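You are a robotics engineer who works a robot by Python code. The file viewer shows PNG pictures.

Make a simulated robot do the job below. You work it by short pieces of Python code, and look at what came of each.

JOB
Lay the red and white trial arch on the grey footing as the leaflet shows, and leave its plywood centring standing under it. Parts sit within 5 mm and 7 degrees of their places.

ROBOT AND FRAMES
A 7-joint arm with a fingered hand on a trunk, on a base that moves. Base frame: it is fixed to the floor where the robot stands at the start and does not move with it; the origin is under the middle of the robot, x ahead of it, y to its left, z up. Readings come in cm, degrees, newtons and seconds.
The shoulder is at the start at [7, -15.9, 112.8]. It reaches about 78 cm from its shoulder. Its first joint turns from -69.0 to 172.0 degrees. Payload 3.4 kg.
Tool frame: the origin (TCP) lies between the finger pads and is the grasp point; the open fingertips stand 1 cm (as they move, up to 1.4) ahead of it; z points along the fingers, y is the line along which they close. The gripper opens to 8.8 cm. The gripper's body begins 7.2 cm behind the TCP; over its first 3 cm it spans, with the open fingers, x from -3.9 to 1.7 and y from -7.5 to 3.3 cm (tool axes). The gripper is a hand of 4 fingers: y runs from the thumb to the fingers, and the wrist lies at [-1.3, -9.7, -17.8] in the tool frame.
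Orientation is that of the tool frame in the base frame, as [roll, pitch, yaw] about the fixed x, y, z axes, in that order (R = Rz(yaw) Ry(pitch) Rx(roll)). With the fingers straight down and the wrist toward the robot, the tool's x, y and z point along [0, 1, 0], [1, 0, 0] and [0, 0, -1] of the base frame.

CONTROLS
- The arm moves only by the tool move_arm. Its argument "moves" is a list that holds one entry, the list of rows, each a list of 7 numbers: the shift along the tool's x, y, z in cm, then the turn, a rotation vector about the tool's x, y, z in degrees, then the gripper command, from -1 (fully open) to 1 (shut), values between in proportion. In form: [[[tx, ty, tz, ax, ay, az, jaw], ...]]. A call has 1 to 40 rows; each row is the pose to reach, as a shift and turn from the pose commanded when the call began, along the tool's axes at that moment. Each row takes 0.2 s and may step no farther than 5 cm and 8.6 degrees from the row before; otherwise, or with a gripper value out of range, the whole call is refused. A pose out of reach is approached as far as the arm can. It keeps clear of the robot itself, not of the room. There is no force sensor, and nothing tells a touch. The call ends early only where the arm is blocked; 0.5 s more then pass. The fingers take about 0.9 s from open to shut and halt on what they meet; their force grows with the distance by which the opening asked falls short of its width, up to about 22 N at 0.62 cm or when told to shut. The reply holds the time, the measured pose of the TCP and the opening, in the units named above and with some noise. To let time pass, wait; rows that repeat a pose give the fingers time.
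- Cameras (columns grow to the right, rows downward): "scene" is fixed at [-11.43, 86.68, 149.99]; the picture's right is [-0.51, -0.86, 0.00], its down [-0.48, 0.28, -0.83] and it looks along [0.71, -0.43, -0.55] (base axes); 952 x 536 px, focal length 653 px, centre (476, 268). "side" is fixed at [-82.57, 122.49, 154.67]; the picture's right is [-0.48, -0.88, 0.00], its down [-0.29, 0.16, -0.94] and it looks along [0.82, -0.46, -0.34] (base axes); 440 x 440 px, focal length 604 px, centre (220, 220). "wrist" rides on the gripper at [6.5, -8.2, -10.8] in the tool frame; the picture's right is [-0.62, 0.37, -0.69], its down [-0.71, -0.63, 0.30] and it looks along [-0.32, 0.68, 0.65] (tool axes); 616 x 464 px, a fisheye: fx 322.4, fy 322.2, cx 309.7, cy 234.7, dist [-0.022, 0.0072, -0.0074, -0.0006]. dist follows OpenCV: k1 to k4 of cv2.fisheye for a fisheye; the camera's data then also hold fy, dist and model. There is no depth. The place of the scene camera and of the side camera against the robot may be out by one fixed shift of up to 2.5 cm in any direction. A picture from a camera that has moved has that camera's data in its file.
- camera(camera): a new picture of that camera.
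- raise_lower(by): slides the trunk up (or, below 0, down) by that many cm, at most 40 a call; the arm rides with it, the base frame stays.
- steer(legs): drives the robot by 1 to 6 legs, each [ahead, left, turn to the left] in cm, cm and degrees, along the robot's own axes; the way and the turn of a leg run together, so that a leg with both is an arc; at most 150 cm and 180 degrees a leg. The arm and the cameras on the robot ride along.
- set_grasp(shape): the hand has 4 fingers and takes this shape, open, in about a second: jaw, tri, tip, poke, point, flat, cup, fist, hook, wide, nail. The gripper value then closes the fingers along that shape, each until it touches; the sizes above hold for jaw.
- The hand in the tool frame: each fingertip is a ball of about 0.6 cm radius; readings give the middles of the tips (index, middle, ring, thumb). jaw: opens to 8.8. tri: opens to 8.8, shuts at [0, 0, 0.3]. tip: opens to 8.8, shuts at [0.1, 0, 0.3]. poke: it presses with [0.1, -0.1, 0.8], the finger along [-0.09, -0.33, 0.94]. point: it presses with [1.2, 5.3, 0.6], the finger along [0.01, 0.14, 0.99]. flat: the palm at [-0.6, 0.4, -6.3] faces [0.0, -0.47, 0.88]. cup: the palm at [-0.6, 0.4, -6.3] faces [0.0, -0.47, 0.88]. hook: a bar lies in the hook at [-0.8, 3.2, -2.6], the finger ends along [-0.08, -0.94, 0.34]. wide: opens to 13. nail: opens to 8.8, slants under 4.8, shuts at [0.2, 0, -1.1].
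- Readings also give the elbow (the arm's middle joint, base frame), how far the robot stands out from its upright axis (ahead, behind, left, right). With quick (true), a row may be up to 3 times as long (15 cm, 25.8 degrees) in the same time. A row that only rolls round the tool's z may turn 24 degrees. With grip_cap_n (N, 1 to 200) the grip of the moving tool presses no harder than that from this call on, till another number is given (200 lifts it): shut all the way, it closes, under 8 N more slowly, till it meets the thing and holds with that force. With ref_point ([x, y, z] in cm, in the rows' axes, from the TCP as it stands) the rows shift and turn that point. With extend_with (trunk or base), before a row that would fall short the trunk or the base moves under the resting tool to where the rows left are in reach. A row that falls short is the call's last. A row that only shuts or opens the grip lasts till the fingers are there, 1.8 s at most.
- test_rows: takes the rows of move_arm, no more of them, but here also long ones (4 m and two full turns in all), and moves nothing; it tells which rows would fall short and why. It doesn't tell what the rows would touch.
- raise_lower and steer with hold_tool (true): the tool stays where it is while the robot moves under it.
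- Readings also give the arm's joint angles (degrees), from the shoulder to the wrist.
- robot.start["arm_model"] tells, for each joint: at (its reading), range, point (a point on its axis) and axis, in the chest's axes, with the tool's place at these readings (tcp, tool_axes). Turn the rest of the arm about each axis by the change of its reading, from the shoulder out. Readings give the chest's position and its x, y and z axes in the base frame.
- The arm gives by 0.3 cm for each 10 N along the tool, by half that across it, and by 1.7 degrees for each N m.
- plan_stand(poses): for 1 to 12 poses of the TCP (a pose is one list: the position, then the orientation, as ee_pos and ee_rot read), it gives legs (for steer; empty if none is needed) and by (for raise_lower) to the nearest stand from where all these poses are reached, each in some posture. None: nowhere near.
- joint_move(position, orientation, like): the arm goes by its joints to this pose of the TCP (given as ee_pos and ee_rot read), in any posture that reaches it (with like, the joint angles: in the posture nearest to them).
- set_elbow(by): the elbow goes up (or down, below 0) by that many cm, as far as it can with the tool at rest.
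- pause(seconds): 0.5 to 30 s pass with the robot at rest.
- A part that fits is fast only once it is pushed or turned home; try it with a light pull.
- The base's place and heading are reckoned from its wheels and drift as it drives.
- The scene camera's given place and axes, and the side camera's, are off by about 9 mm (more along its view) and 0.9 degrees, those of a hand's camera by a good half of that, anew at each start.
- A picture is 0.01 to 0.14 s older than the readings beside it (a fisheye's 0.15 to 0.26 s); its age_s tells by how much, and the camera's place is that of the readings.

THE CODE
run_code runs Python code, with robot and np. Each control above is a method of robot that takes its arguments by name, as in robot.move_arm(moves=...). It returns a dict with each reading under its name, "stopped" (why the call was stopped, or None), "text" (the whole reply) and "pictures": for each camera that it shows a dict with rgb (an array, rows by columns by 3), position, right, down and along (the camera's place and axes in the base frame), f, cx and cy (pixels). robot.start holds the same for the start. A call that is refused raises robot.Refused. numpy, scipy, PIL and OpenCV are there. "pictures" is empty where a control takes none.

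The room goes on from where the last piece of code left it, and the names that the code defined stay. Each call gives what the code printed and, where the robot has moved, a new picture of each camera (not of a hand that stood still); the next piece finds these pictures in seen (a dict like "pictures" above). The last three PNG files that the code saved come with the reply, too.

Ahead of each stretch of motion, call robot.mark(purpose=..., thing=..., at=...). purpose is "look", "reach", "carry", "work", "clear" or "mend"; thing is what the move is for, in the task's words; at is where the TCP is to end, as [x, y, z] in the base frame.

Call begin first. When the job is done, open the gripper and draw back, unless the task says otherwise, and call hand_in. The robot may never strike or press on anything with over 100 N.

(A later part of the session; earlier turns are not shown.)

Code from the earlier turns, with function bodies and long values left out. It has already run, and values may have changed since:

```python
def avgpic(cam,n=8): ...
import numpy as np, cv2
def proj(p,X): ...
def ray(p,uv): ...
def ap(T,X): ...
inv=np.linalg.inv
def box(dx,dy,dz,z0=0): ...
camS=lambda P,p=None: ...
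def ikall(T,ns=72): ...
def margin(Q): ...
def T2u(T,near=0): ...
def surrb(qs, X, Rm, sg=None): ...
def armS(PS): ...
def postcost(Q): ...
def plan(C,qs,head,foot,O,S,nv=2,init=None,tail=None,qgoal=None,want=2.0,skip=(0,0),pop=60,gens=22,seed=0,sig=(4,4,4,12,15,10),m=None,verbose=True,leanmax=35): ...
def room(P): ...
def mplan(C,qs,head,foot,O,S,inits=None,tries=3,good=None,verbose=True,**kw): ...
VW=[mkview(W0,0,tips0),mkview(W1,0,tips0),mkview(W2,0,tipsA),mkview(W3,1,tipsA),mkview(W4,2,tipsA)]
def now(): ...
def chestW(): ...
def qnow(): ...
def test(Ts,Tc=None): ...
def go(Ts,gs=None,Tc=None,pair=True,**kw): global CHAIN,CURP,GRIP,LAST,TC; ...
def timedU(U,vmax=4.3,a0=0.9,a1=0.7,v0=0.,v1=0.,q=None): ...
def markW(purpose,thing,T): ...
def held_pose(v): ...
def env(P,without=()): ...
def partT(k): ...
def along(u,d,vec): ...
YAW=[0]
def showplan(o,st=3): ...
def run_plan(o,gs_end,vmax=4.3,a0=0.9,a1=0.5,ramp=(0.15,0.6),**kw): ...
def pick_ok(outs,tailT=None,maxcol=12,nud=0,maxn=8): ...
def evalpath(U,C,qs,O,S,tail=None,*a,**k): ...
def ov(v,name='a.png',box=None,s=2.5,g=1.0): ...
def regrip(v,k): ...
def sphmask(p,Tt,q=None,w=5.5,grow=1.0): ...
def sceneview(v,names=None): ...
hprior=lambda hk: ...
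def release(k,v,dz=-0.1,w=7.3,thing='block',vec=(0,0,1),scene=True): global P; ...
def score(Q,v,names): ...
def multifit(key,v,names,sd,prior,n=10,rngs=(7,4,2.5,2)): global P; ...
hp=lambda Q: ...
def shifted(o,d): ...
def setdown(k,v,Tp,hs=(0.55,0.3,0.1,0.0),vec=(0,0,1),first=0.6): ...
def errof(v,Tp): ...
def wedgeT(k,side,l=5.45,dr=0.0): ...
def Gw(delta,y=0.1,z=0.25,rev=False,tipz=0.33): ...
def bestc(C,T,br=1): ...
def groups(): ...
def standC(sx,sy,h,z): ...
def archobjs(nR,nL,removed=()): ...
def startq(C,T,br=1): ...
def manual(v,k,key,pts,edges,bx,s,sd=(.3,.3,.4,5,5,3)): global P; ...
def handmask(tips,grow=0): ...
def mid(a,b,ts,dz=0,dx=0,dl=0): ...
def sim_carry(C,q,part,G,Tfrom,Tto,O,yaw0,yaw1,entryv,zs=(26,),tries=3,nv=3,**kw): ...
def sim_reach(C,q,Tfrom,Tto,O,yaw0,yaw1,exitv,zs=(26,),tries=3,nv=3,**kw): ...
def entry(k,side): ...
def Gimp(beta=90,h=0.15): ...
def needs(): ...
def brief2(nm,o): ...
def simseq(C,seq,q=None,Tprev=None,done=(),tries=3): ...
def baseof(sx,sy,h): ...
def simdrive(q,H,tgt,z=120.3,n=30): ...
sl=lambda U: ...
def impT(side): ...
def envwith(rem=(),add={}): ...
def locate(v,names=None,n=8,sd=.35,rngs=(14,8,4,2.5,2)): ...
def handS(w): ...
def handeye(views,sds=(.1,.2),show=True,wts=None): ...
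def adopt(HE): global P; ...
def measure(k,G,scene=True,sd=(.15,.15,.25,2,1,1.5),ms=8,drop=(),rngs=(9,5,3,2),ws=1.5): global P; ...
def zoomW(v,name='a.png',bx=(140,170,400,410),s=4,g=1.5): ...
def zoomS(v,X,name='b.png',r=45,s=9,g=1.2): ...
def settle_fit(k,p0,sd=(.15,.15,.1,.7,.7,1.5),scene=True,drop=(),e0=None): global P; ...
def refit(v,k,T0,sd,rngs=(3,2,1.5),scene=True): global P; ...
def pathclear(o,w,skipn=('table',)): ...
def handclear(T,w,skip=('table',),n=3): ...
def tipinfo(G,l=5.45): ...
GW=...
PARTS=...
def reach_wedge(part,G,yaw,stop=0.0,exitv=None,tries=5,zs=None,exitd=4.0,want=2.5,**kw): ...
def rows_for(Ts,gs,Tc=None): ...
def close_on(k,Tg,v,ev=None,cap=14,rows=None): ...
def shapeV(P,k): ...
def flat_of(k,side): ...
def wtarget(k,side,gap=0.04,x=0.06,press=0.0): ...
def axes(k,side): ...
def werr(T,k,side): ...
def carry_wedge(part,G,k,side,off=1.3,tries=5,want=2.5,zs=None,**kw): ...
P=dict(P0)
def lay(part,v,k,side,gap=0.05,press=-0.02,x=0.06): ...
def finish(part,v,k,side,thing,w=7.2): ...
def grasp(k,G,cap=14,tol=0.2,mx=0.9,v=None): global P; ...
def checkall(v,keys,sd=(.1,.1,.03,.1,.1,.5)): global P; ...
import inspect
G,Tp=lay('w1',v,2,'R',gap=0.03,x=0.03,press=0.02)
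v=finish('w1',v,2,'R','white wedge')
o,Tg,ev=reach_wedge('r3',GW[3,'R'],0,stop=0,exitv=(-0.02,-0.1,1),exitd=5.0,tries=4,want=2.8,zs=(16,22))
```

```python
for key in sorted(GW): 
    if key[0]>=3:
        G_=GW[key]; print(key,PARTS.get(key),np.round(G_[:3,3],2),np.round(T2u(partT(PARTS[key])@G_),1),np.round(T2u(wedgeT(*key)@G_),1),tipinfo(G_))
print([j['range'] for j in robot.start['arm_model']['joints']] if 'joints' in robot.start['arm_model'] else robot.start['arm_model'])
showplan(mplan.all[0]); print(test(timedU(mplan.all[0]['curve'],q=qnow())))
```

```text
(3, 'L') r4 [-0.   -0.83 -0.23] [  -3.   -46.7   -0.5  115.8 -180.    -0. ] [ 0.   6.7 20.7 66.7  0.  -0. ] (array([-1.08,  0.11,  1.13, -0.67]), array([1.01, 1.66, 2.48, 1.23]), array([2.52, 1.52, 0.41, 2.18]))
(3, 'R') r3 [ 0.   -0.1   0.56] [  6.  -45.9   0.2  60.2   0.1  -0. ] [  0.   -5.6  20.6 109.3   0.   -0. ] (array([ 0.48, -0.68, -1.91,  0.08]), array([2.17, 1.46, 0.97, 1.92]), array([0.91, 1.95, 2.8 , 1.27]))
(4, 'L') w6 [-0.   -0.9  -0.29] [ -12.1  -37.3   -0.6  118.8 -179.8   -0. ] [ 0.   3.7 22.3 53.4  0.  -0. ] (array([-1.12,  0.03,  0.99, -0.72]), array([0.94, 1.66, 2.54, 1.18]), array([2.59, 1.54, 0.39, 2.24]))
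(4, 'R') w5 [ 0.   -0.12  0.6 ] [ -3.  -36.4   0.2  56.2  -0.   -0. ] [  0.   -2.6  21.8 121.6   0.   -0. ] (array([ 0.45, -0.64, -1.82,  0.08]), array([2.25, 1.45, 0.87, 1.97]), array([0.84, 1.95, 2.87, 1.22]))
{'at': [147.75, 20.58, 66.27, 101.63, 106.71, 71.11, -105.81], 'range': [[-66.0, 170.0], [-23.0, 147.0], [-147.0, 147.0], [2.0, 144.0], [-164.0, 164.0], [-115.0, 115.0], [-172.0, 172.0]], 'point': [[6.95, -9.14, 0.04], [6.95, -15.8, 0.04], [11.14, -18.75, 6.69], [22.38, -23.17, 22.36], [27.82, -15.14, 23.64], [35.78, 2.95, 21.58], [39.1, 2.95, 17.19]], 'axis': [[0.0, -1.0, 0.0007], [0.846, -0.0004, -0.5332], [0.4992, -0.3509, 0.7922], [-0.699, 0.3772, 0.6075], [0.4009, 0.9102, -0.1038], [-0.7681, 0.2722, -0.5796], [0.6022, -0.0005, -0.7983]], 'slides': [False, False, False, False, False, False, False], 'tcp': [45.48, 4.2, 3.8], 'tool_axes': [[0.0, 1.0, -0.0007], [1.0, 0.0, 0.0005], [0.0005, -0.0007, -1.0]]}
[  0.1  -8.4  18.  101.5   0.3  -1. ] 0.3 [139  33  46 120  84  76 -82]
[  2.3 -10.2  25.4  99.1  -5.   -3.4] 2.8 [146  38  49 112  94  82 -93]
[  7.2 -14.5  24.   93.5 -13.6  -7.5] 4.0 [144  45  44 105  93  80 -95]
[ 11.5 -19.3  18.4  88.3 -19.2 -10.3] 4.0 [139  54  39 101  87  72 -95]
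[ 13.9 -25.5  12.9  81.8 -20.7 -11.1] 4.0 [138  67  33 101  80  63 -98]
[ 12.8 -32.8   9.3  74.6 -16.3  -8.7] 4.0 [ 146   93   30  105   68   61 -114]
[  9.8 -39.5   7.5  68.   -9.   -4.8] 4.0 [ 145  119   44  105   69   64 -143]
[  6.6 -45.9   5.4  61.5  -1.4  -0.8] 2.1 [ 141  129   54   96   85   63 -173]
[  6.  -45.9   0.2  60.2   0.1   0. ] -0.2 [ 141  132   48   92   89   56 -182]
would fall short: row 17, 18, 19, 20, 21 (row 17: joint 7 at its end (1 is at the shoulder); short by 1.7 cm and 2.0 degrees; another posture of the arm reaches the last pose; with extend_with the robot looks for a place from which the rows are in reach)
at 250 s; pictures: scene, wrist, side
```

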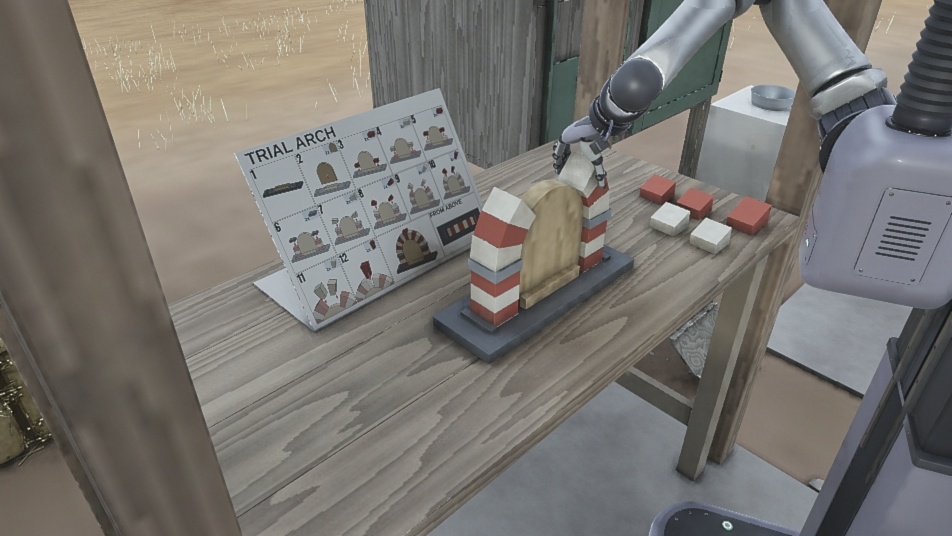

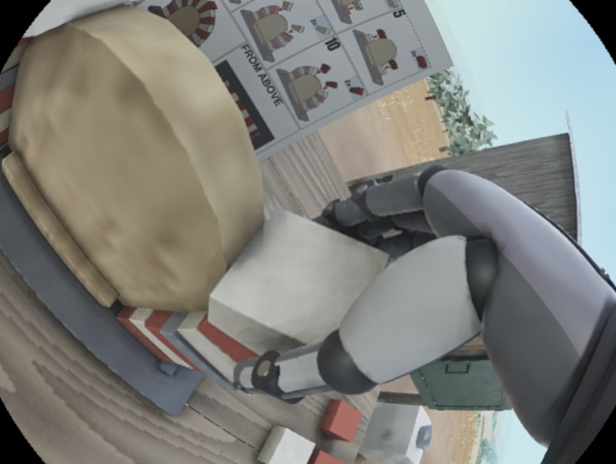

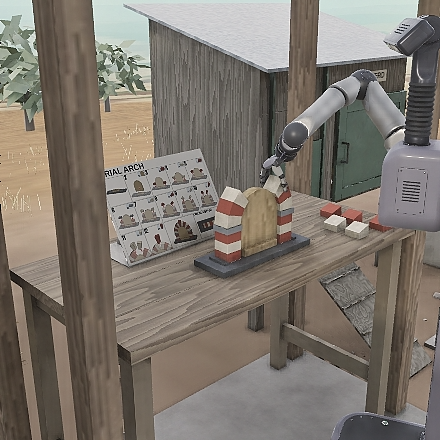

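```python
C=chestW(); print(np.round(C,2))
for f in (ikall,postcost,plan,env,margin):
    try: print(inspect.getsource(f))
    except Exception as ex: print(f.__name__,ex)
Tg=partT('r3')@GW[3,'R']; Q,E=ikall(inv(C)@Tg,36)
for q,e in zip(Q,E):
    if q[5]>0: print(np.int32(q),np.round(ap(C,e[None])[0],0),int(margin(q[None]).min()))
```

```text
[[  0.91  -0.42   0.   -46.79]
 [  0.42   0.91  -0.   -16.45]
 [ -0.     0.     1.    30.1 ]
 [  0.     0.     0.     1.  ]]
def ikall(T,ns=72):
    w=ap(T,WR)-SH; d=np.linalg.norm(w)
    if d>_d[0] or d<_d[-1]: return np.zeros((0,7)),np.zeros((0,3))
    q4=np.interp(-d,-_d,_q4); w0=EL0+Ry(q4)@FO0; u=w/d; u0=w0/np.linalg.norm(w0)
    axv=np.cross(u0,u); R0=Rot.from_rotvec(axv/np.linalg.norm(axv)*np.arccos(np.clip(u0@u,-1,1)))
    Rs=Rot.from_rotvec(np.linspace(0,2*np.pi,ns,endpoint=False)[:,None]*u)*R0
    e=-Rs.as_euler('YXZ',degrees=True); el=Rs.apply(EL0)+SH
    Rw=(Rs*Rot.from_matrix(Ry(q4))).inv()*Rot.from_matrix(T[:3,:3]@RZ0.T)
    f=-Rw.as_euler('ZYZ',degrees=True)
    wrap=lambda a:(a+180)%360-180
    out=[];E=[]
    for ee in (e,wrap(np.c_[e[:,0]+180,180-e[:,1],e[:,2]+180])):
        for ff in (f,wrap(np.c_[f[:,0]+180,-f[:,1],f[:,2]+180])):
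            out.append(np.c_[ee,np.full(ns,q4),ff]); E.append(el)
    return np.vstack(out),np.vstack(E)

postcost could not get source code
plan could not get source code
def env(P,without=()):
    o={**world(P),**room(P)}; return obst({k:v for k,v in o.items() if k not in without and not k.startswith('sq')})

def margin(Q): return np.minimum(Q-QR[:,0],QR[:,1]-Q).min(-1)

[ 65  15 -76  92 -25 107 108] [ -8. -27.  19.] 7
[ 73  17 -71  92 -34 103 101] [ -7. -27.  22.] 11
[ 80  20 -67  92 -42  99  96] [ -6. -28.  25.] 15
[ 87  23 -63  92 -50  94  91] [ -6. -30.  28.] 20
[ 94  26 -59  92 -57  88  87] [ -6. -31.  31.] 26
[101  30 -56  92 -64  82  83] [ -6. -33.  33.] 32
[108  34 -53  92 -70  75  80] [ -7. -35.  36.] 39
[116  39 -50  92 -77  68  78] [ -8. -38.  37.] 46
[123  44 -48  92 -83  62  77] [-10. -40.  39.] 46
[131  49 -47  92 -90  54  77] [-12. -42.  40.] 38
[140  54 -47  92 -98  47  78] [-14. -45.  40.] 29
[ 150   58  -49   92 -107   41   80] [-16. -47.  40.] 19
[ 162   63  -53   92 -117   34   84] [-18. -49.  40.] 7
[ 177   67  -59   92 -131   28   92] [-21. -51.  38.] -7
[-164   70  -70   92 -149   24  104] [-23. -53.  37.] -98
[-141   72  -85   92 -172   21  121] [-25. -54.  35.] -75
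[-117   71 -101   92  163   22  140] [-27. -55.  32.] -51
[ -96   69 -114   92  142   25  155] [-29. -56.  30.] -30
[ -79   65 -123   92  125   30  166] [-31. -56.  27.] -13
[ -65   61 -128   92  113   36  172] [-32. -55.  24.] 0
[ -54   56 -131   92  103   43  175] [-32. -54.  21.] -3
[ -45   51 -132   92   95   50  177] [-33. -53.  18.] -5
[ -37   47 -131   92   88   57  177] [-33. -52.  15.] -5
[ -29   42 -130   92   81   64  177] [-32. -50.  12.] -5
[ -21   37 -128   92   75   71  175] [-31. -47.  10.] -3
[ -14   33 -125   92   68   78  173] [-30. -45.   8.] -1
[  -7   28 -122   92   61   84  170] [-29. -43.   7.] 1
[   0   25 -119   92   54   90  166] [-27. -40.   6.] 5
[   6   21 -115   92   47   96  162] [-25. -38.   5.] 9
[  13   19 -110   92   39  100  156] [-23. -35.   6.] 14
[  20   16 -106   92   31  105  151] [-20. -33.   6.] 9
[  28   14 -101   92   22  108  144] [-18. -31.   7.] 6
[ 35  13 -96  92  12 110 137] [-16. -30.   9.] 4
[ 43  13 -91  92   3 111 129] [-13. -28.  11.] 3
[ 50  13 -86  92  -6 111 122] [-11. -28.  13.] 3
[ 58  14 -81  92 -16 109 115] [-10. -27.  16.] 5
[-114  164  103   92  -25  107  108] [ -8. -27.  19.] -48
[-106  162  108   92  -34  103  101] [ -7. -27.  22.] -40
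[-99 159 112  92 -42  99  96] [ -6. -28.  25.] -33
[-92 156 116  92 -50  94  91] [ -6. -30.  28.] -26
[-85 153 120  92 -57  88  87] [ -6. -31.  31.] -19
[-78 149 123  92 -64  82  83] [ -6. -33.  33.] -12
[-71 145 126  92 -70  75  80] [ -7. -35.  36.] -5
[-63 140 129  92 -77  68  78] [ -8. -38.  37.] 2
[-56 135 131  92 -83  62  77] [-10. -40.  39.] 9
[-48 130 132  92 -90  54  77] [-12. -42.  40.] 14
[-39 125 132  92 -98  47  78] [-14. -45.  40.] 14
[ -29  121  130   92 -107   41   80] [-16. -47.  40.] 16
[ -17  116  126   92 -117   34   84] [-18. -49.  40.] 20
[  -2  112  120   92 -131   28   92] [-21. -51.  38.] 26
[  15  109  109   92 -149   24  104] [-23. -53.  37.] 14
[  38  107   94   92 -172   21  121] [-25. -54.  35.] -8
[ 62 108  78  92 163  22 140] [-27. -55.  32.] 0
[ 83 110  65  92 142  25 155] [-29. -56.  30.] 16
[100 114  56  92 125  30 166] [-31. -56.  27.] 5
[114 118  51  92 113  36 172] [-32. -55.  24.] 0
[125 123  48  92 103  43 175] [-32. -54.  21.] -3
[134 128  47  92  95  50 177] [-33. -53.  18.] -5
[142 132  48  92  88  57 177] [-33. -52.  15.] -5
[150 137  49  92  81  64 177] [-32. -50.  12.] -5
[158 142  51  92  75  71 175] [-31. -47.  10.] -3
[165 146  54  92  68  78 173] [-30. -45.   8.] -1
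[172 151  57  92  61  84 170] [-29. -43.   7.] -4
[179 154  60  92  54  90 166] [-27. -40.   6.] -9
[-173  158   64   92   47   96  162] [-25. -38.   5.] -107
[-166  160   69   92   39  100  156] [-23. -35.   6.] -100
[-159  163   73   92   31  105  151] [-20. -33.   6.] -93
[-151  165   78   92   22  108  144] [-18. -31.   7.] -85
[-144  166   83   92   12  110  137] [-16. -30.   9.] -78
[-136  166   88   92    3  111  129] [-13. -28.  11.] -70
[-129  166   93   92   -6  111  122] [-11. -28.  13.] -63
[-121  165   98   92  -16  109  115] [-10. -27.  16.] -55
at 250 s; pictures: none, as the robot has not moved
```

```python
def fam(C,T):
    Q,E=ikall(inv(C)@T,72)
    if not len(Q): return None
    EW=ap(C,E); Q=Q.copy(); Q[:,6]=np.where(Q[:,6]>100,Q[:,6]-360,Q[:,6])
    ok=(Q[:,5]>0)&(Q[:,4]>-30)&(Q[:,0]>60)&(EW[:,2]>14)&(E[:,1]<-11)
    if not ok.any(): return None
    m=np.where(ok,margin(Q),-999); i=m.argmax(); return int(m[i]),np.int32(Q[i]),np.int32(EW[i])
for part,k in (('r3',3),('r4',3),('w5',4),('w6',4)):
    for dl in (48,52,58,64,70,76,82):
        G_=Gw(dl,-0.1,0.5); Tg=partT(part)@G_; Tq=wedgeT(k,'R')@G_
        print(part,dl,'beta %.0f -> %.0f'%(T2u(Tg)[3],T2u(Tq)[3]),fam(C,Tg),fam(C,Tq))
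```

```text
r3 48 beta 56 -> 105 (-12, array([ 143,  132,   48,   89,   93,   58, -184], dtype=int32), array([-32, -51,  14], dtype=int32)) (30, array([136,  27,  53, 113,  88,  84, -85], dtype=int32), array([-11, -29,  47], dtype=int32))
r3 52 beta 60 -> 109 (-10, array([ 142,  132,   48,   91,   88,   57, -182], dtype=int32), array([-32, -51,  15], dtype=int32)) (30, array([139,  22,  49, 111,  92,  82, -87], dtype=int32), array([-13, -27,  49], dtype=int32))
r3 58 beta 66 -> 115 (-5, array([ 127,  124,   49,   96,   91,   46, -177], dtype=int32), array([-32, -54,  20], dtype=int32)) (29, array([139,  17,  48, 107,  94,  85, -90], dtype=int32), array([-13, -25,  49], dtype=int32))
r3 64 beta 72 -> 121 (1, array([ 107,  117,   56,   99,   90,   34, -170], dtype=int32), array([-31, -55,  25], dtype=int32)) (28, array([141,   9,  43, 104,  99,  83, -94], dtype=int32), array([-15, -22,  50], dtype=int32))
r3 70 beta 78 -> 127 (14, array([  69,  110,   80,  103,   88,   21, -157], dtype=int32), array([-28, -55,  32], dtype=int32)) (28, array([140,   5,  41, 101, 101,  86, -98], dtype=int32), array([-15, -20,  50], dtype=int32))
r3 76 beta 84 -> 133 (29, array([  67,  110,   82,  106,   70,   24, -142], dtype=int32), array([-28, -55,  32], dtype=int32)) (23, array([ 139,    0,   40,   98,  103,   88, -101], dtype=int32), array([-16, -18,  50], dtype=int32))
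r3 82 beta 90 -> 139 (34, array([  68,  109,   82,  109,   57,   30, -133], dtype=int32), array([-28, -55,  32], dtype=int32)) (20, array([ 135,    0,   41,   95,  100,   94, -104], dtype=int32), array([-15, -17,  48], dtype=int32))
r4 48 beta 56 -> 105 (-7, array([ 61,  16, -70, 105, -24, 122,  99], dtype=int32), array([ -9, -27,  16], dtype=int32)) (30, array([136,  27,  53, 113,  88,  84, -85], dtype=int32), array([-11, -29,  47], dtype=int32))
r4 52 beta 60 -> 109 (-3, array([ 65,  15, -70, 108, -29, 118,  94], dtype=int32), array([ -8, -27,  18], dtype=int32)) (30, array([139,  22,  49, 111,  92,  82, -87], dtype=int32), array([-13, -27,  49], dtype=int32))
r4 58 beta 66 -> 115 (0, array([ 65,  12, -72, 112, -29, 115,  91], dtype=int32), array([ -8, -25,  18], dtype=int32)) (29, array([139,  17,  48, 107,  94,  85, -90], dtype=int32), array([-13, -25,  49], dtype=int32))
r4 64 beta 72 -> 121 (3, array([ 66,   8, -73, 116, -28, 111,  89], dtype=int32), array([ -8, -23,  18], dtype=int32)) (28, array([141,   9,  43, 104,  99,  83, -94], dtype=int32), array([-15, -22,  50], dtype=int32))
r4 70 beta 78 -> 127 (19, array([  67,  126,   74,  119,   78,   15, -152], dtype=int32), array([-35, -55,  35], dtype=int32)) (28, array([140,   5,  41, 101, 101,  86, -98], dtype=int32), array([-15, -20,  50], dtype=int32))
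r4 76 beta 84 -> 133 (20, array([  66,  126,   76,  123,   56,   20, -132], dtype=int32), array([-35, -55,  35], dtype=int32)) (23, array([ 139,    0,   40,   98,  103,   88, -101], dtype=int32), array([-16, -18,  50], dtype=int32))
r4 82 beta 90 -> 139 (17, array([ 69,  -3, -74, 126, -27,  96,  80], dtype=int32), array([ -9, -17,  19], dtype=int32)) (20, array([ 135,    0,   41,   95,  100,   94, -104], dtype=int32), array([-15, -17,  48], dtype=int32))
w5 48 beta 56 -> 122 (6, array([ 107,  134,   51,  121,   90,   30, -165], dtype=int32), array([-39, -54,  23], dtype=int32)) (28, array([140,   5,  45,  97, 102,  85, -97], dtype=int32), array([-15, -20,  50], dtype=int32))
w5 52 beta 60 -> 126 (17, array([  74,  122,   66,  124,   90,    9, -154], dtype=int32), array([-34, -55,  32], dtype=int32)) (25, array([ 139,    2,   43,   95,  103,   87, -100], dtype=int32), array([-16, -18,  50], dtype=int32))
w5 58 beta 66 -> 132 (16, array([  63,  120,   74,  127,   49,   10, -112], dtype=int32), array([-32, -55,  34], dtype=int32)) (21, array([ 136,    0,   45,   91,  101,   93, -103], dtype=int32), array([-15, -17,  48], dtype=int32))
w5 64 beta 72 -> 138 (13, array([  62,  119,   77,  130,   37,   17, -102], dtype=int32), array([-32, -55,  34], dtype=int32)) (18, array([ 134,   -3,   43,   88,  102,   96, -106], dtype=int32), array([-16, -15,  48], dtype=int32))
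w5 70 beta 78 -> 144 (10, array([  62,  118,   79,  133,   33,   26, -100], dtype=int32), array([-31, -55,  34], dtype=int32)) (13, array([ 131,   -5,   44,   85,   99,  101, -109], dtype=int32), array([-15, -14,  46], dtype=int32))
w5 76 beta 84 -> 150 (8, array([157,  43, -45, 135, -28,  33,  -6], dtype=int32), array([-16, -42,  46], dtype=int32)) (4, array([ 124,   -4,   48,   82,   92,  110, -112], dtype=int32), array([-14, -13,  44], dtype=int32))
w5 82 beta 90 -> 156 (6, array([139,  25, -39, 137, -28,  43,   9], dtype=int32), array([-12, -33,  47], dtype=int32)) (-4, array([ 118,   -3,   53,   79,   84,  119, -117], dtype=int32), array([-12, -13,  41], dtype=int32))
w6 48 beta 56 -> 122 (-8, array([  98,  153,   52,  133,   96,   31, -180], dtype=int32), array([-48, -50,  24], dtype=int32)) (28, array([140,   5,  45,  97, 102,  85, -97], dtype=int32), array([-15, -20,  50], dtype=int32))
w6 52 beta 60 -> 126 (-1, array([  88,  147,   53,  135,   91,   21, -173], dtype=int32), array([-46, -52,  28], dtype=int32)) (25, array([ 139,    2,   43,   95,  103,   87, -100], dtype=int32), array([-16, -18,  50], dtype=int32))
w6 58 beta 66 -> 132 (4, array([ 61, 134,  64, 139,  -1,   5, -72], dtype=int32), array([-39, -54,  37], dtype=int32)) (21, array([ 136,    0,   45,   91,  101,   93, -103], dtype=int32), array([-15, -17,  48], dtype=int32))
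w6 64 beta 72 -> 138 (0, array([  66,  136,   63,  143,   21,   14, -100], dtype=int32), array([-40, -54,  36], dtype=int32)) (18, array([ 134,   -3,   43,   88,  102,   96, -106], dtype=int32), array([-16, -15,  48], dtype=int32))
w6 70 beta 78 -> 144 (-2, array([ 68, -13, -63, 146, -19, 113,  78], dtype=int32), array([-12, -13,  18], dtype=int32)) (13, array([ 131,   -5,   44,   85,   99,  101, -109], dtype=int32), array([-15, -14,  46], dtype=int32))
w6 76 beta 84 -> 150 (-5, array([ 80, -12, -57, 149, -24, 103,  65], dtype=int32), array([-10, -12,  23], dtype=int32)) (4, array([ 124,   -4,   48,   82,   92,  110, -112], dtype=int32), array([-14, -13,  44], dtype=int32))
w6 82 beta 90 -> 156 None (-4, array([ 118,   -3,   53,   79,   84,  119, -117], dtype=int32), array([-12, -13,  41], dtype=int32))
at 250 s; pictures: none, as the robot has not moved
```

```python
import time
RES={}
for dl in (66,71,76,82):
    t0=time.time(); G_=Gw(dl,0.6,0.35)
    print('delta',dl,tipinfo(G_))
    o,Tg,ev=reach_wedge('r3',G_,0,stop=0,exitv=(-0.02,-0.1,1),exitd=5.0,tries=3,want=2.8,zs=(16,22)); RES[dl]=(o,Tg,list(mplan.all))
    print(o is None,time.time()-t0)
```

```text
delta 66 (array([ 1.04, -0.29, -1.64,  0.59]), array([2.04, 1.66, 1.5 , 1.9 ]), array([0.88, 1.64, 2.18, 1.14]))
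r3        cost-L  108 L  65 col 1.3 arm 3.3 body 15.0 margin 6 maxdq 12 [ 113  119   53  102   82   38 -165] yaw 0
r3        cost-L  111 L  62 col 1.0 arm 3.3 body 15.0 margin 6 maxdq 12 [ 115  119   53  102   81   38 -165] yaw 0
r3        cost-L  115 L  61 col 0.7 arm 3.2 body 14.9 margin 5 maxdq 11 [ 115  119   52  102   81   39 -165] yaw 0
cost 172 L 65 {'col': 1.3, 'arm': 8.5, 'body': 0.0, 'err': 0.0, 'lim': 11.7, 'end': 31.6, 'jv': 12.3, 'bend': 22.2, 'lean': 0.0} margin 6 arm 3.3 body 15.0 qend [ 113  119   53  102   82   38 -165]
False 8.938004732131958
delta 71 (array([ 1.06, -0.31, -1.69,  0.59]), array([2.  , 1.74, 1.71, 1.9 ]), array([0.91, 1.56, 1.99, 1.14]))
r3        cost-L   74 L  62 col 0.9 arm 3.3 body 15.0 margin 11 maxdq 11 [ 113  118   53  104   73   39 -158] yaw 0
r3        cost-L   77 L  62 col 0.8 arm 3.2 body 14.9 margin 11 maxdq 11 [ 113  118   53  104   73   39 -158] yaw 0
r3        cost-L   77 L  62 col 0.5 arm 3.2 body 14.9 margin 11 maxdq 11 [ 113  118   53  104   72   40 -159] yaw 0
cost 136 L 62 {'col': 0.9, 'arm': 6.8, 'body': 0.0, 'err': 0.0, 'lim': 8.8, 'end': 11.3, 'jv': 11.1, 'bend': 24.9, 'lean': 0.0} margin 12 arm 3.3 body 15.0 qend [ 113  118   53  104   73   39 -158]
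False 8.678126811981201
delta 76 (array([ 1.08, -0.33, -1.73,  0.59]), array([1.95, 1.82, 1.91, 1.9 ]), array([0.95, 1.49, 1.8 , 1.14]))
r3        cost-L   65 L  59 col 0.8 arm 3.3 body 15.0 margin 13 maxdq 11 [ 122  121   49  107   62   47 -156] yaw 0
r3        cost-L   68 L  58 col 1.0 arm 3.3 body 15.0 margin 13 maxdq 12 [ 122  121   49  107   62   47 -156] yaw 0
r3        cost-L   70 L  59 col 0.4 arm 3.2 body 14.9 margin 13 maxdq 11 [ 122  121   49  107   62   47 -156] yaw 0
cost 124 L 59 {'col': 0.8, 'arm': 6.6, 'body': 0.0, 'err': 0.0, 'lim': 7.3, 'end': 8.5, 'jv': 10.0, 'bend': 23.6, 'lean': 0.0} margin 14 arm 3.3 body 15.0 qend [ 122  121   49  107   62   47 -156]
False 8.90842890739441
delta 82 (array([ 1.09, -0.35, -1.75,  0.6 ]), array([1.9 , 1.92, 2.16, 1.9 ]), array([1.  , 1.39, 1.55, 1.14]))
r3        cost-L   61 L  54 col 0.6 arm 3.3 body 15.0 margin 13 maxdq 11 [ 132  125   45  110   51   56 -157] yaw 0
r3        cost-L   62 L  55 col 0.2 arm 3.3 body 15.0 margin 13 maxdq 11 [ 132  125   45  110   51   55 -156] yaw 0
r3        cost-L   64 L  54 col 0.4 arm 3.3 body 15.0 margin 13 maxdq 11 [ 132  125   45  110   51   56 -157] yaw 0
cost 115 L 54 {'col': 0.6, 'arm': 6.2, 'body': 0.0, 'err': 0.0, 'lim': 7.6, 'end': 10.5, 'jv': 8.2, 'bend': 18.5, 'lean': 0.0} margin 13 arm 3.3 body 15.0 qend [ 132  125   45  110   51   56 -157]
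False 10.3903226852417
at 250 s; pictures: scene, wrist, side
```

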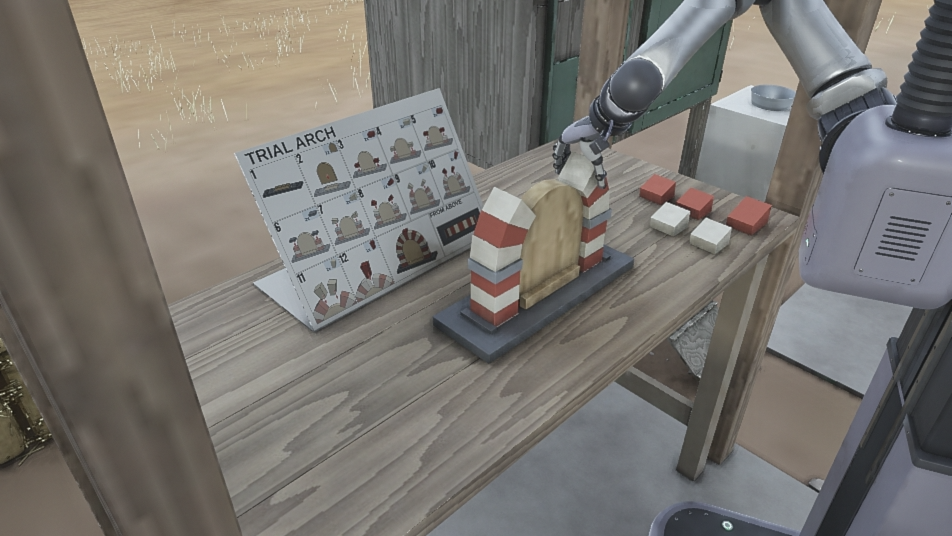

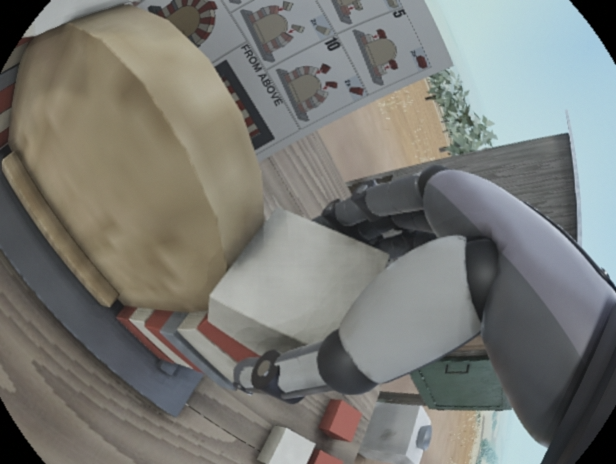

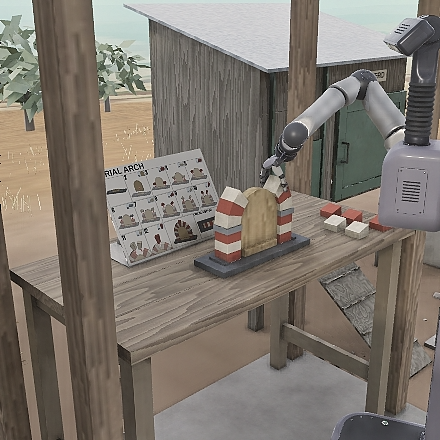

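```python
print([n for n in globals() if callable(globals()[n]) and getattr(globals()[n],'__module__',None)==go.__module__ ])
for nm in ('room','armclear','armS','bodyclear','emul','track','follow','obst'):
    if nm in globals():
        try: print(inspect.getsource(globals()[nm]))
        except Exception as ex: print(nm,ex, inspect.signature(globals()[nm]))
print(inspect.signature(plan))
o=RES[76][0]; print(np.round(o['da'],1)); showplan(o,2)
```

```text
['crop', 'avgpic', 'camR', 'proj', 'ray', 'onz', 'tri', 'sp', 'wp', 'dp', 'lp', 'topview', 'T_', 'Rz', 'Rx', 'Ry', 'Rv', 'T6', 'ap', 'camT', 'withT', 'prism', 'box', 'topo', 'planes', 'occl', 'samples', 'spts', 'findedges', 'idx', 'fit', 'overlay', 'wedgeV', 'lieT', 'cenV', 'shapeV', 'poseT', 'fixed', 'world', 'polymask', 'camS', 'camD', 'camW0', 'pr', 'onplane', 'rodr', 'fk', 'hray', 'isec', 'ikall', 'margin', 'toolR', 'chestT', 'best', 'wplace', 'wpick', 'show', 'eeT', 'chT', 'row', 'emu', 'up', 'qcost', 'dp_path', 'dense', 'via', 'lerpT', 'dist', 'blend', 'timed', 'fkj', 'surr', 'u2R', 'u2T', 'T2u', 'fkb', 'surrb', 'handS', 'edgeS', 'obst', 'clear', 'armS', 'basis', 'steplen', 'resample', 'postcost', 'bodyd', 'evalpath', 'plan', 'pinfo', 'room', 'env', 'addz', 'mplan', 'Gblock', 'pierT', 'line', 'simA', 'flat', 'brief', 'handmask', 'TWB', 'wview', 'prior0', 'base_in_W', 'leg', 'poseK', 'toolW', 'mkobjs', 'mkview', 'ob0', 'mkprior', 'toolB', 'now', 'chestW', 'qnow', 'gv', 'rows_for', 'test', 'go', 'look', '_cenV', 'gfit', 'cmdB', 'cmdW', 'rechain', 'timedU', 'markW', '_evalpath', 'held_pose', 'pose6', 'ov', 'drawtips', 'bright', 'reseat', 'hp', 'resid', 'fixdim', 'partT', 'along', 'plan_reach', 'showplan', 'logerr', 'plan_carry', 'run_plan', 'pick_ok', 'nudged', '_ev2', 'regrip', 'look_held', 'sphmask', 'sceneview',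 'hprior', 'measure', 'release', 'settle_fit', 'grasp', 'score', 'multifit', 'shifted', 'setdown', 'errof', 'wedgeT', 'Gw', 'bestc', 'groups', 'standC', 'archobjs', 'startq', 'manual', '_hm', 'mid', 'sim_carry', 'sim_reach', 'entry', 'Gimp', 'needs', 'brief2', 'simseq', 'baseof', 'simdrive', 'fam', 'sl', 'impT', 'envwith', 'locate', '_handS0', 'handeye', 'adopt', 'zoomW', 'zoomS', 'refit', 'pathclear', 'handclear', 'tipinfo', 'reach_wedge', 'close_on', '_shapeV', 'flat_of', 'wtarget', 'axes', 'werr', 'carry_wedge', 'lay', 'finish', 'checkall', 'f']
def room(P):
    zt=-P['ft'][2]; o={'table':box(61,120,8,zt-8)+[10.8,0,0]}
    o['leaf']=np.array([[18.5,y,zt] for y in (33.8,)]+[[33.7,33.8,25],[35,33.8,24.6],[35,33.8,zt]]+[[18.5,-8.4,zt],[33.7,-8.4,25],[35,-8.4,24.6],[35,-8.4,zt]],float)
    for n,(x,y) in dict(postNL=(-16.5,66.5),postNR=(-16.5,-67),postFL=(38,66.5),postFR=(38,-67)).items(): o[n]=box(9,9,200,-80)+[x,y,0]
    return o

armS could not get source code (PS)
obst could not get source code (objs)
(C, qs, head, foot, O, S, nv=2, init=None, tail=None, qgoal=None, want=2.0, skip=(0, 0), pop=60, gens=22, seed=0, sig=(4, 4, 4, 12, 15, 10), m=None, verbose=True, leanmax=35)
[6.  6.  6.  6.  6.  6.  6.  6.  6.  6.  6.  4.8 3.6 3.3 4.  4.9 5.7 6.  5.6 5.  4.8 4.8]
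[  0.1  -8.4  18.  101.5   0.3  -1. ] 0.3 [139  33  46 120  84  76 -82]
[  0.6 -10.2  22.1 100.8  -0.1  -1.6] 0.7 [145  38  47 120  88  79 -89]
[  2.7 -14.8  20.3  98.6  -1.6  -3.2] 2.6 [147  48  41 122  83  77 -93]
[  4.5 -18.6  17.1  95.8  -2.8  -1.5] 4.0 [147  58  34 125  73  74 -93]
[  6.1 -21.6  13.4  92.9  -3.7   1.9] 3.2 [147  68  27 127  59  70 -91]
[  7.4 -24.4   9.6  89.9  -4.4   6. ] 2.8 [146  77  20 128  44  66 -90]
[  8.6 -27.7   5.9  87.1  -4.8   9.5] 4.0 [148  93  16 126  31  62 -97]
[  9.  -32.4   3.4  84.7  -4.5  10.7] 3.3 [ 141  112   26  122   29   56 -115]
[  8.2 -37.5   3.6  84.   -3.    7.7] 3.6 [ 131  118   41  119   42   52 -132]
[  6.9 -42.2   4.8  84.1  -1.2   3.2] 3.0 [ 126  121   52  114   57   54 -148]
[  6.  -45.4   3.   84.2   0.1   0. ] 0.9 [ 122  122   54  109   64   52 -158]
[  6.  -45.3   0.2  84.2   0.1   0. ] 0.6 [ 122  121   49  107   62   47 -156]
at 250 s; pictures: none, as the robot has not moved
```

```python
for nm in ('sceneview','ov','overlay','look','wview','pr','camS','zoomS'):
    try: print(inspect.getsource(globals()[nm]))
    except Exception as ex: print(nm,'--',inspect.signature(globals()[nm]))
print(len(VW),[ (v_['ek'],v_['s']) for v_ in VW])
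Ac,ar=armS(surrb(qnow(),(inv(chestW())@now())[:3,3][None,None],(inv(chestW())@now())[:3,:3][None,None])[2][0]); print(np.round(ap(chestW(),Ac[0]),1),ar)
```

```text
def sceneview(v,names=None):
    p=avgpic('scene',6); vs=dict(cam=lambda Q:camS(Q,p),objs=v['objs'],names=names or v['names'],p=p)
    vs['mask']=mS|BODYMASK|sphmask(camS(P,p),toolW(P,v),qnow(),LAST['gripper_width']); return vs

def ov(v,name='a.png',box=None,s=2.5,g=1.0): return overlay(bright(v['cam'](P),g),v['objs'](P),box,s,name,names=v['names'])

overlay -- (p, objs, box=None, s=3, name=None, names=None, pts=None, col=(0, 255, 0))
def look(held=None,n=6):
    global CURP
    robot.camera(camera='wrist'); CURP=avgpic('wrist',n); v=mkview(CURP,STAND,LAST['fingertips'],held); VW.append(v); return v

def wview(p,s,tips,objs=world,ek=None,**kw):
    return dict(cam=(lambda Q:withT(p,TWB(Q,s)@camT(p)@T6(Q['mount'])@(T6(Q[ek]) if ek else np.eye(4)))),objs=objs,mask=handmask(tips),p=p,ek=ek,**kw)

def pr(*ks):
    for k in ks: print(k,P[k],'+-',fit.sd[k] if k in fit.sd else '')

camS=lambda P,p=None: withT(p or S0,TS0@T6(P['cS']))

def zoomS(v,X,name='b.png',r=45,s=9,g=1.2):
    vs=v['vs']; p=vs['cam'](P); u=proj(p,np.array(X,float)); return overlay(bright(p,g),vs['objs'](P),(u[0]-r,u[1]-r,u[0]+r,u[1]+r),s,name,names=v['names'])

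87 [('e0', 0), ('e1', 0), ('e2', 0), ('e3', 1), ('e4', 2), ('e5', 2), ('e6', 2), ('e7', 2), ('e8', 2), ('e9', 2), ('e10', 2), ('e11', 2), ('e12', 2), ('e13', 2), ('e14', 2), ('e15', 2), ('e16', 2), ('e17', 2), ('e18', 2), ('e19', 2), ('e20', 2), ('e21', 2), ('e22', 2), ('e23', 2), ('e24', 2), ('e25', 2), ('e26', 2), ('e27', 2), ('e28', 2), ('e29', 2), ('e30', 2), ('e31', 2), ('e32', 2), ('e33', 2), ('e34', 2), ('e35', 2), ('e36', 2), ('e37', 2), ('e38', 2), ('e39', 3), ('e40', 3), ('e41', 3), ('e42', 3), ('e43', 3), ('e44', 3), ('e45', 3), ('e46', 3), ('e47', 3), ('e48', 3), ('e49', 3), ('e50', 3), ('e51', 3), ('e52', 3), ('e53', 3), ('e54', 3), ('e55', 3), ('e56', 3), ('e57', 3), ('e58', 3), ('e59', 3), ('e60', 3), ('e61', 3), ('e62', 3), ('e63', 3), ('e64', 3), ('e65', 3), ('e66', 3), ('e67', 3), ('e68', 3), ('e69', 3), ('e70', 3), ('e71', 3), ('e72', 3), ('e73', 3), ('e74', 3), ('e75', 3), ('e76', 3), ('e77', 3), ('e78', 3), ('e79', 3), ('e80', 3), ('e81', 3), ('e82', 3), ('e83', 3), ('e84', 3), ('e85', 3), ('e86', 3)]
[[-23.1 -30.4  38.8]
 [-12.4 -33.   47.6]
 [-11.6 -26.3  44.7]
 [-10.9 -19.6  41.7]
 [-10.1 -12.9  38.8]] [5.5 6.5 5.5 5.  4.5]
at 250 s; pictures: none, as the robot has not moved
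```

```python
RM=room(P); post={'postNR':box(9,9,120,-40)+[-16.5,-67,0],'table':RM['table']}
from PIL import Image, ImageDraw
def drawbox(p,V,name,s=2,boxc=None,extra=None):
    im=Image.fromarray(np.uint8(np.clip(p['rgb'],0,255))); im=im.resize((im.width*s,im.height*s),Image.BICUBIC); d=ImageDraw.Draw(im)
    cx,cy=V
    for sx in (-4.5,4.5):
        for sy in (-4.5,4.5):
            X=np.c_[np.full(120,cx+sx),np.full(120,cy+sy),np.linspace(-70,70,120)]
            ok=(X-np.array(p['position']))@np.array(p['along'])>3
            for u in proj(p,X[ok]): d.ellipse([u[0]*s-1,u[1]*s-1,u[0]*s+1,u[1]*s+1],fill=(0,255,0) if sy>0 else (255,0,255))
    if extra is not None:
        for c,r in zip(*extra):
            u=proj(p,c[None])[0]; rr=r/((c-np.array(p['position']))@np.array(p['along']))*p['f']*s; d.ellipse([u[0]*s-rr,u[1]*s-rr,u[0]*s+rr,u[1]*s+rr],outline=(255,255,0))
    if boxc: im=im.crop([x*s for x in boxc])
    im.save(name)
ps=camS(P,avgpic('scene',2)); print(np.round(ps['position'],1))
drawbox(ps,(-16.5,-67),'a.png',s=2,boxc=(520,0,952,420),extra=(ap(chestW(),Ac[0]),ar))
cand=[]
for i,v_ in enumerate(VW):
    p=v_['cam'](P); X=np.array([[-16.5,-67,10.]]); dirn=(X[0]-np.array(p['position'])); dist_=np.linalg.norm(dirn)
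    if dirn@np.array(p['along'])/dist_>0.45:
        u=proj(p,X)[0]
        if 5<u[0]<610 and 5<u[1]<460: cand.append(i); print(i,np.int32(u),int(dist_),np.int32(p['position']),bool(v_['mask'][int(u[1]),int(u[0])]))
```

```text
[-57.9  72.1  65.7]
0 [403 383] 64 [-29 -12  42] False
1 [371 384] 68 [-29 -12  49] True
2 [330 271] 43 [-19 -34  37] False
22 [503 397] 124 [-13  57   7] True
23 [502 398] 124 [-13  57   7] True
at 250 s; pictures: a.png
```

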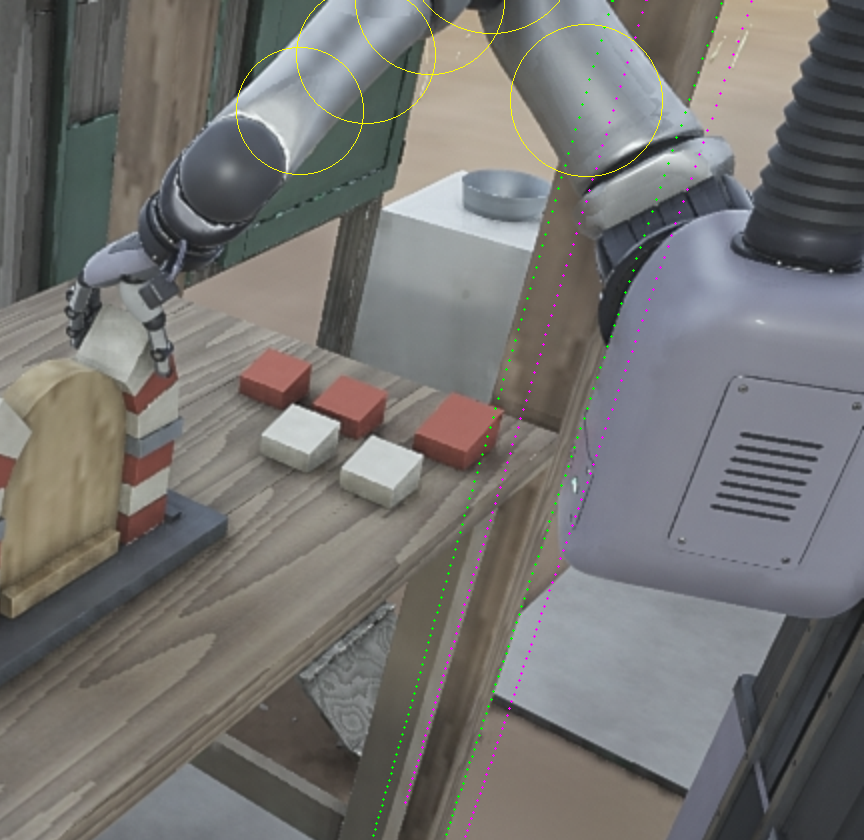

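```python
drawbox(VW[2]['cam'](P),(-16.5,-67),'a.png',s=2); drawbox(VW[1]['cam'](P),(-16.5,-67),'b.png',s=2)
```

```text
at 250 s; pictures: a.png, b.png
```

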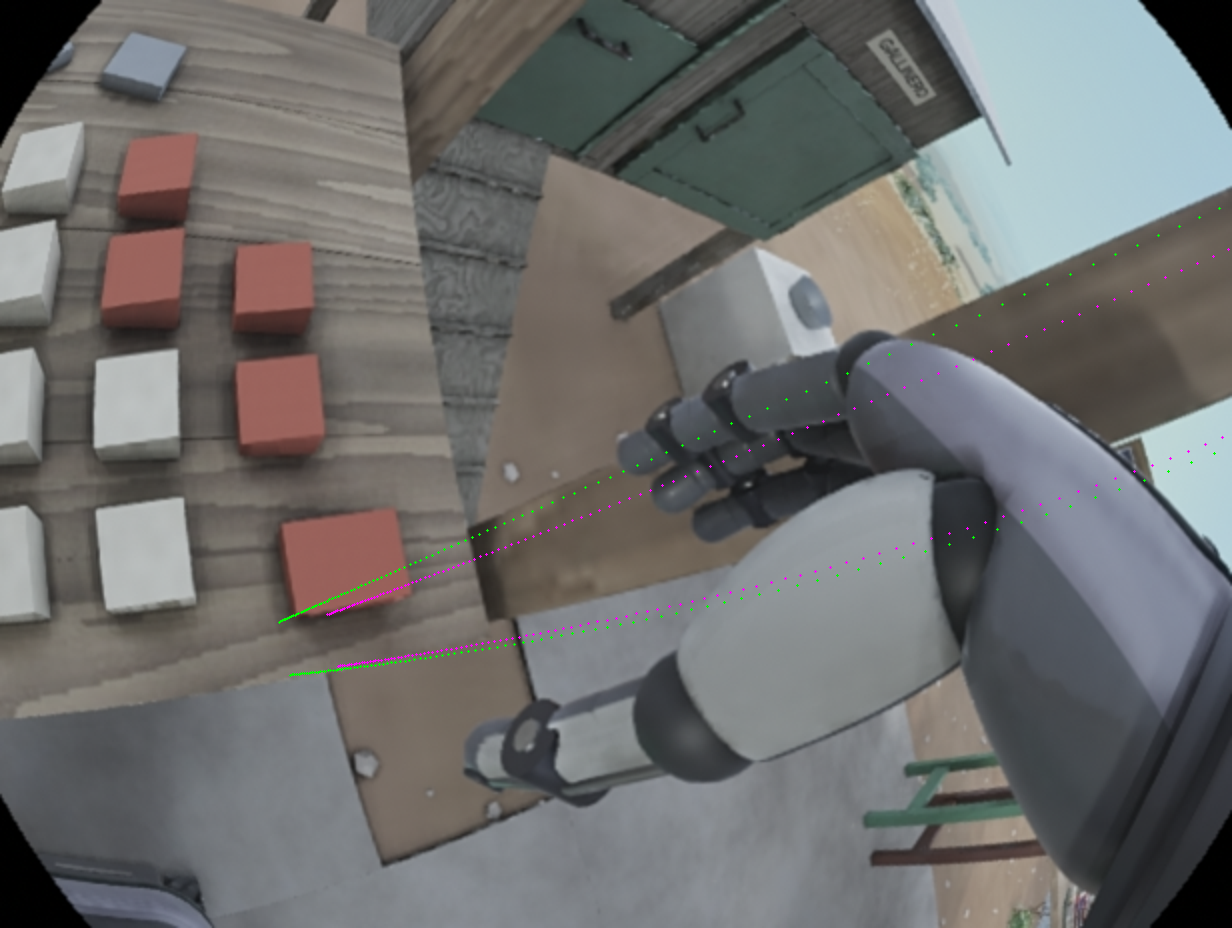

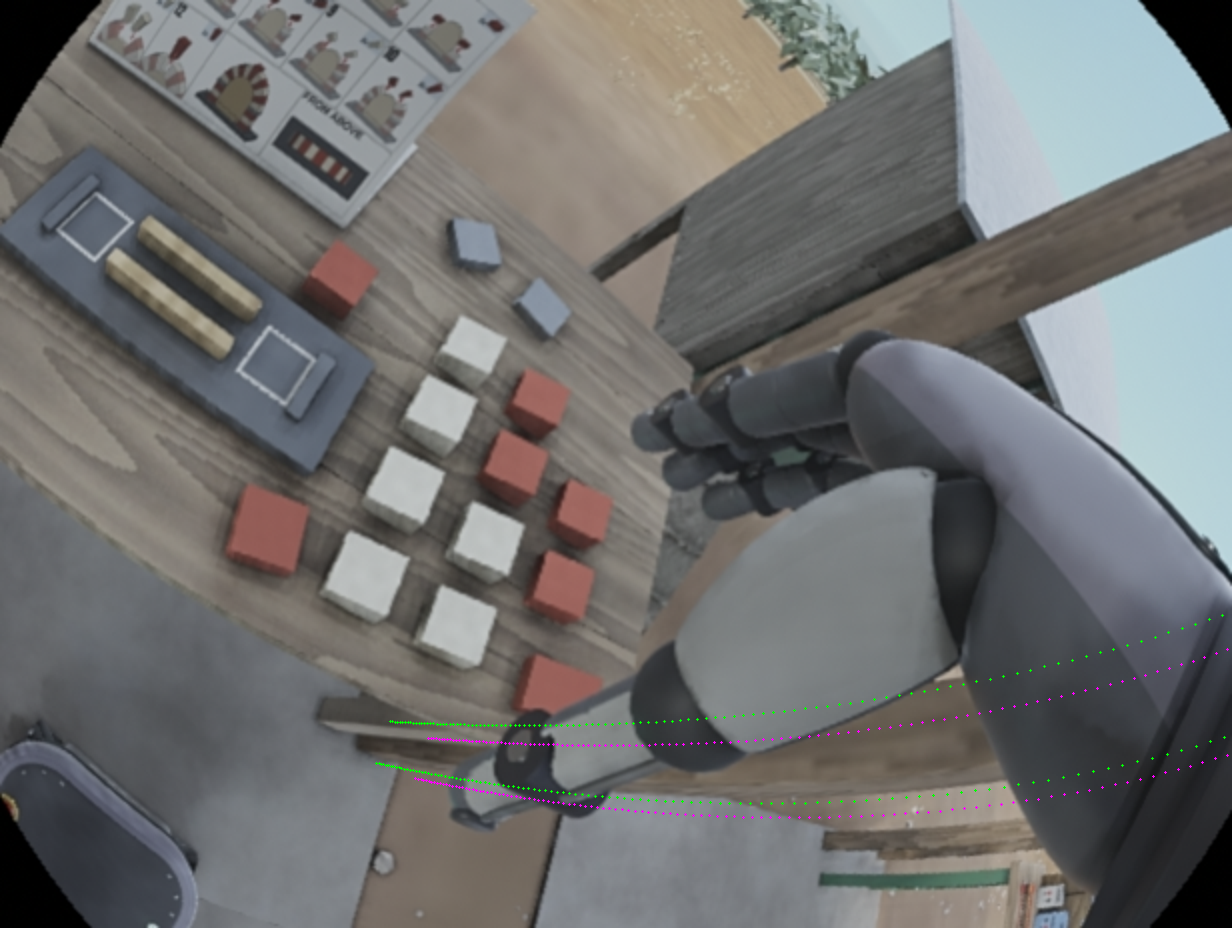

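```python
def az(p,uv):
    d=np.array([ray(p,np.array(u,float)) for u in uv]); d=d.reshape(len(uv),-1)[:,-3:]; return np.array(p['position'])[:2],d[:,:2]/np.linalg.norm(d[:,:2],axis=1)[:,None]
p2=VW[2]['cam'](P); p1=VW[1]['cam'](P)
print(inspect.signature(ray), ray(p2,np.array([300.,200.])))
try:
    for nm,p,uv in (('v2 +x',p2,[(616,94),(480,151),(235,264)]),('v2 -x',p2,[(616,199),(540,221),(330,290),(260,309)]),('v1 -x',p1,[(490,391),(400,402),(330,397)]),('v1 +x',p1,[(470,340)]),('sc +x',ps,[(770,200),(792.5,120)])):
        o_,d=az(p,uv); print(nm,np.round(o_,1),[round(float(o_[0]+dd[0]/dd[1]*(-62.5-o_[1])),2) for dd in d],[round(float(o_[0]+dd[0]/dd[1]*(-60.5-o_[1])),2) for dd in d])
except Exception as ex: print(ex)
im=Image.fromarray(np.uint8(np.clip(avgpic('scene',6)['rgb']*1.3,0,255))).crop((740,150,860,330)).resize((720,1080),Image.BICUBIC); im.save('a.png')
```

```text
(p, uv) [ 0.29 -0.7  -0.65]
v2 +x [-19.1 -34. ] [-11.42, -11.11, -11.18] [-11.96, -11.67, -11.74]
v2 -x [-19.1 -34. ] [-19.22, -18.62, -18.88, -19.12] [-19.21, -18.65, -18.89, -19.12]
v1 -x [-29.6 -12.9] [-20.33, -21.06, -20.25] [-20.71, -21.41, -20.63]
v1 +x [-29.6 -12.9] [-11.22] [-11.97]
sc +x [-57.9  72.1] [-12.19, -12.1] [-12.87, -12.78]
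at 250 s; pictures: a.png
```

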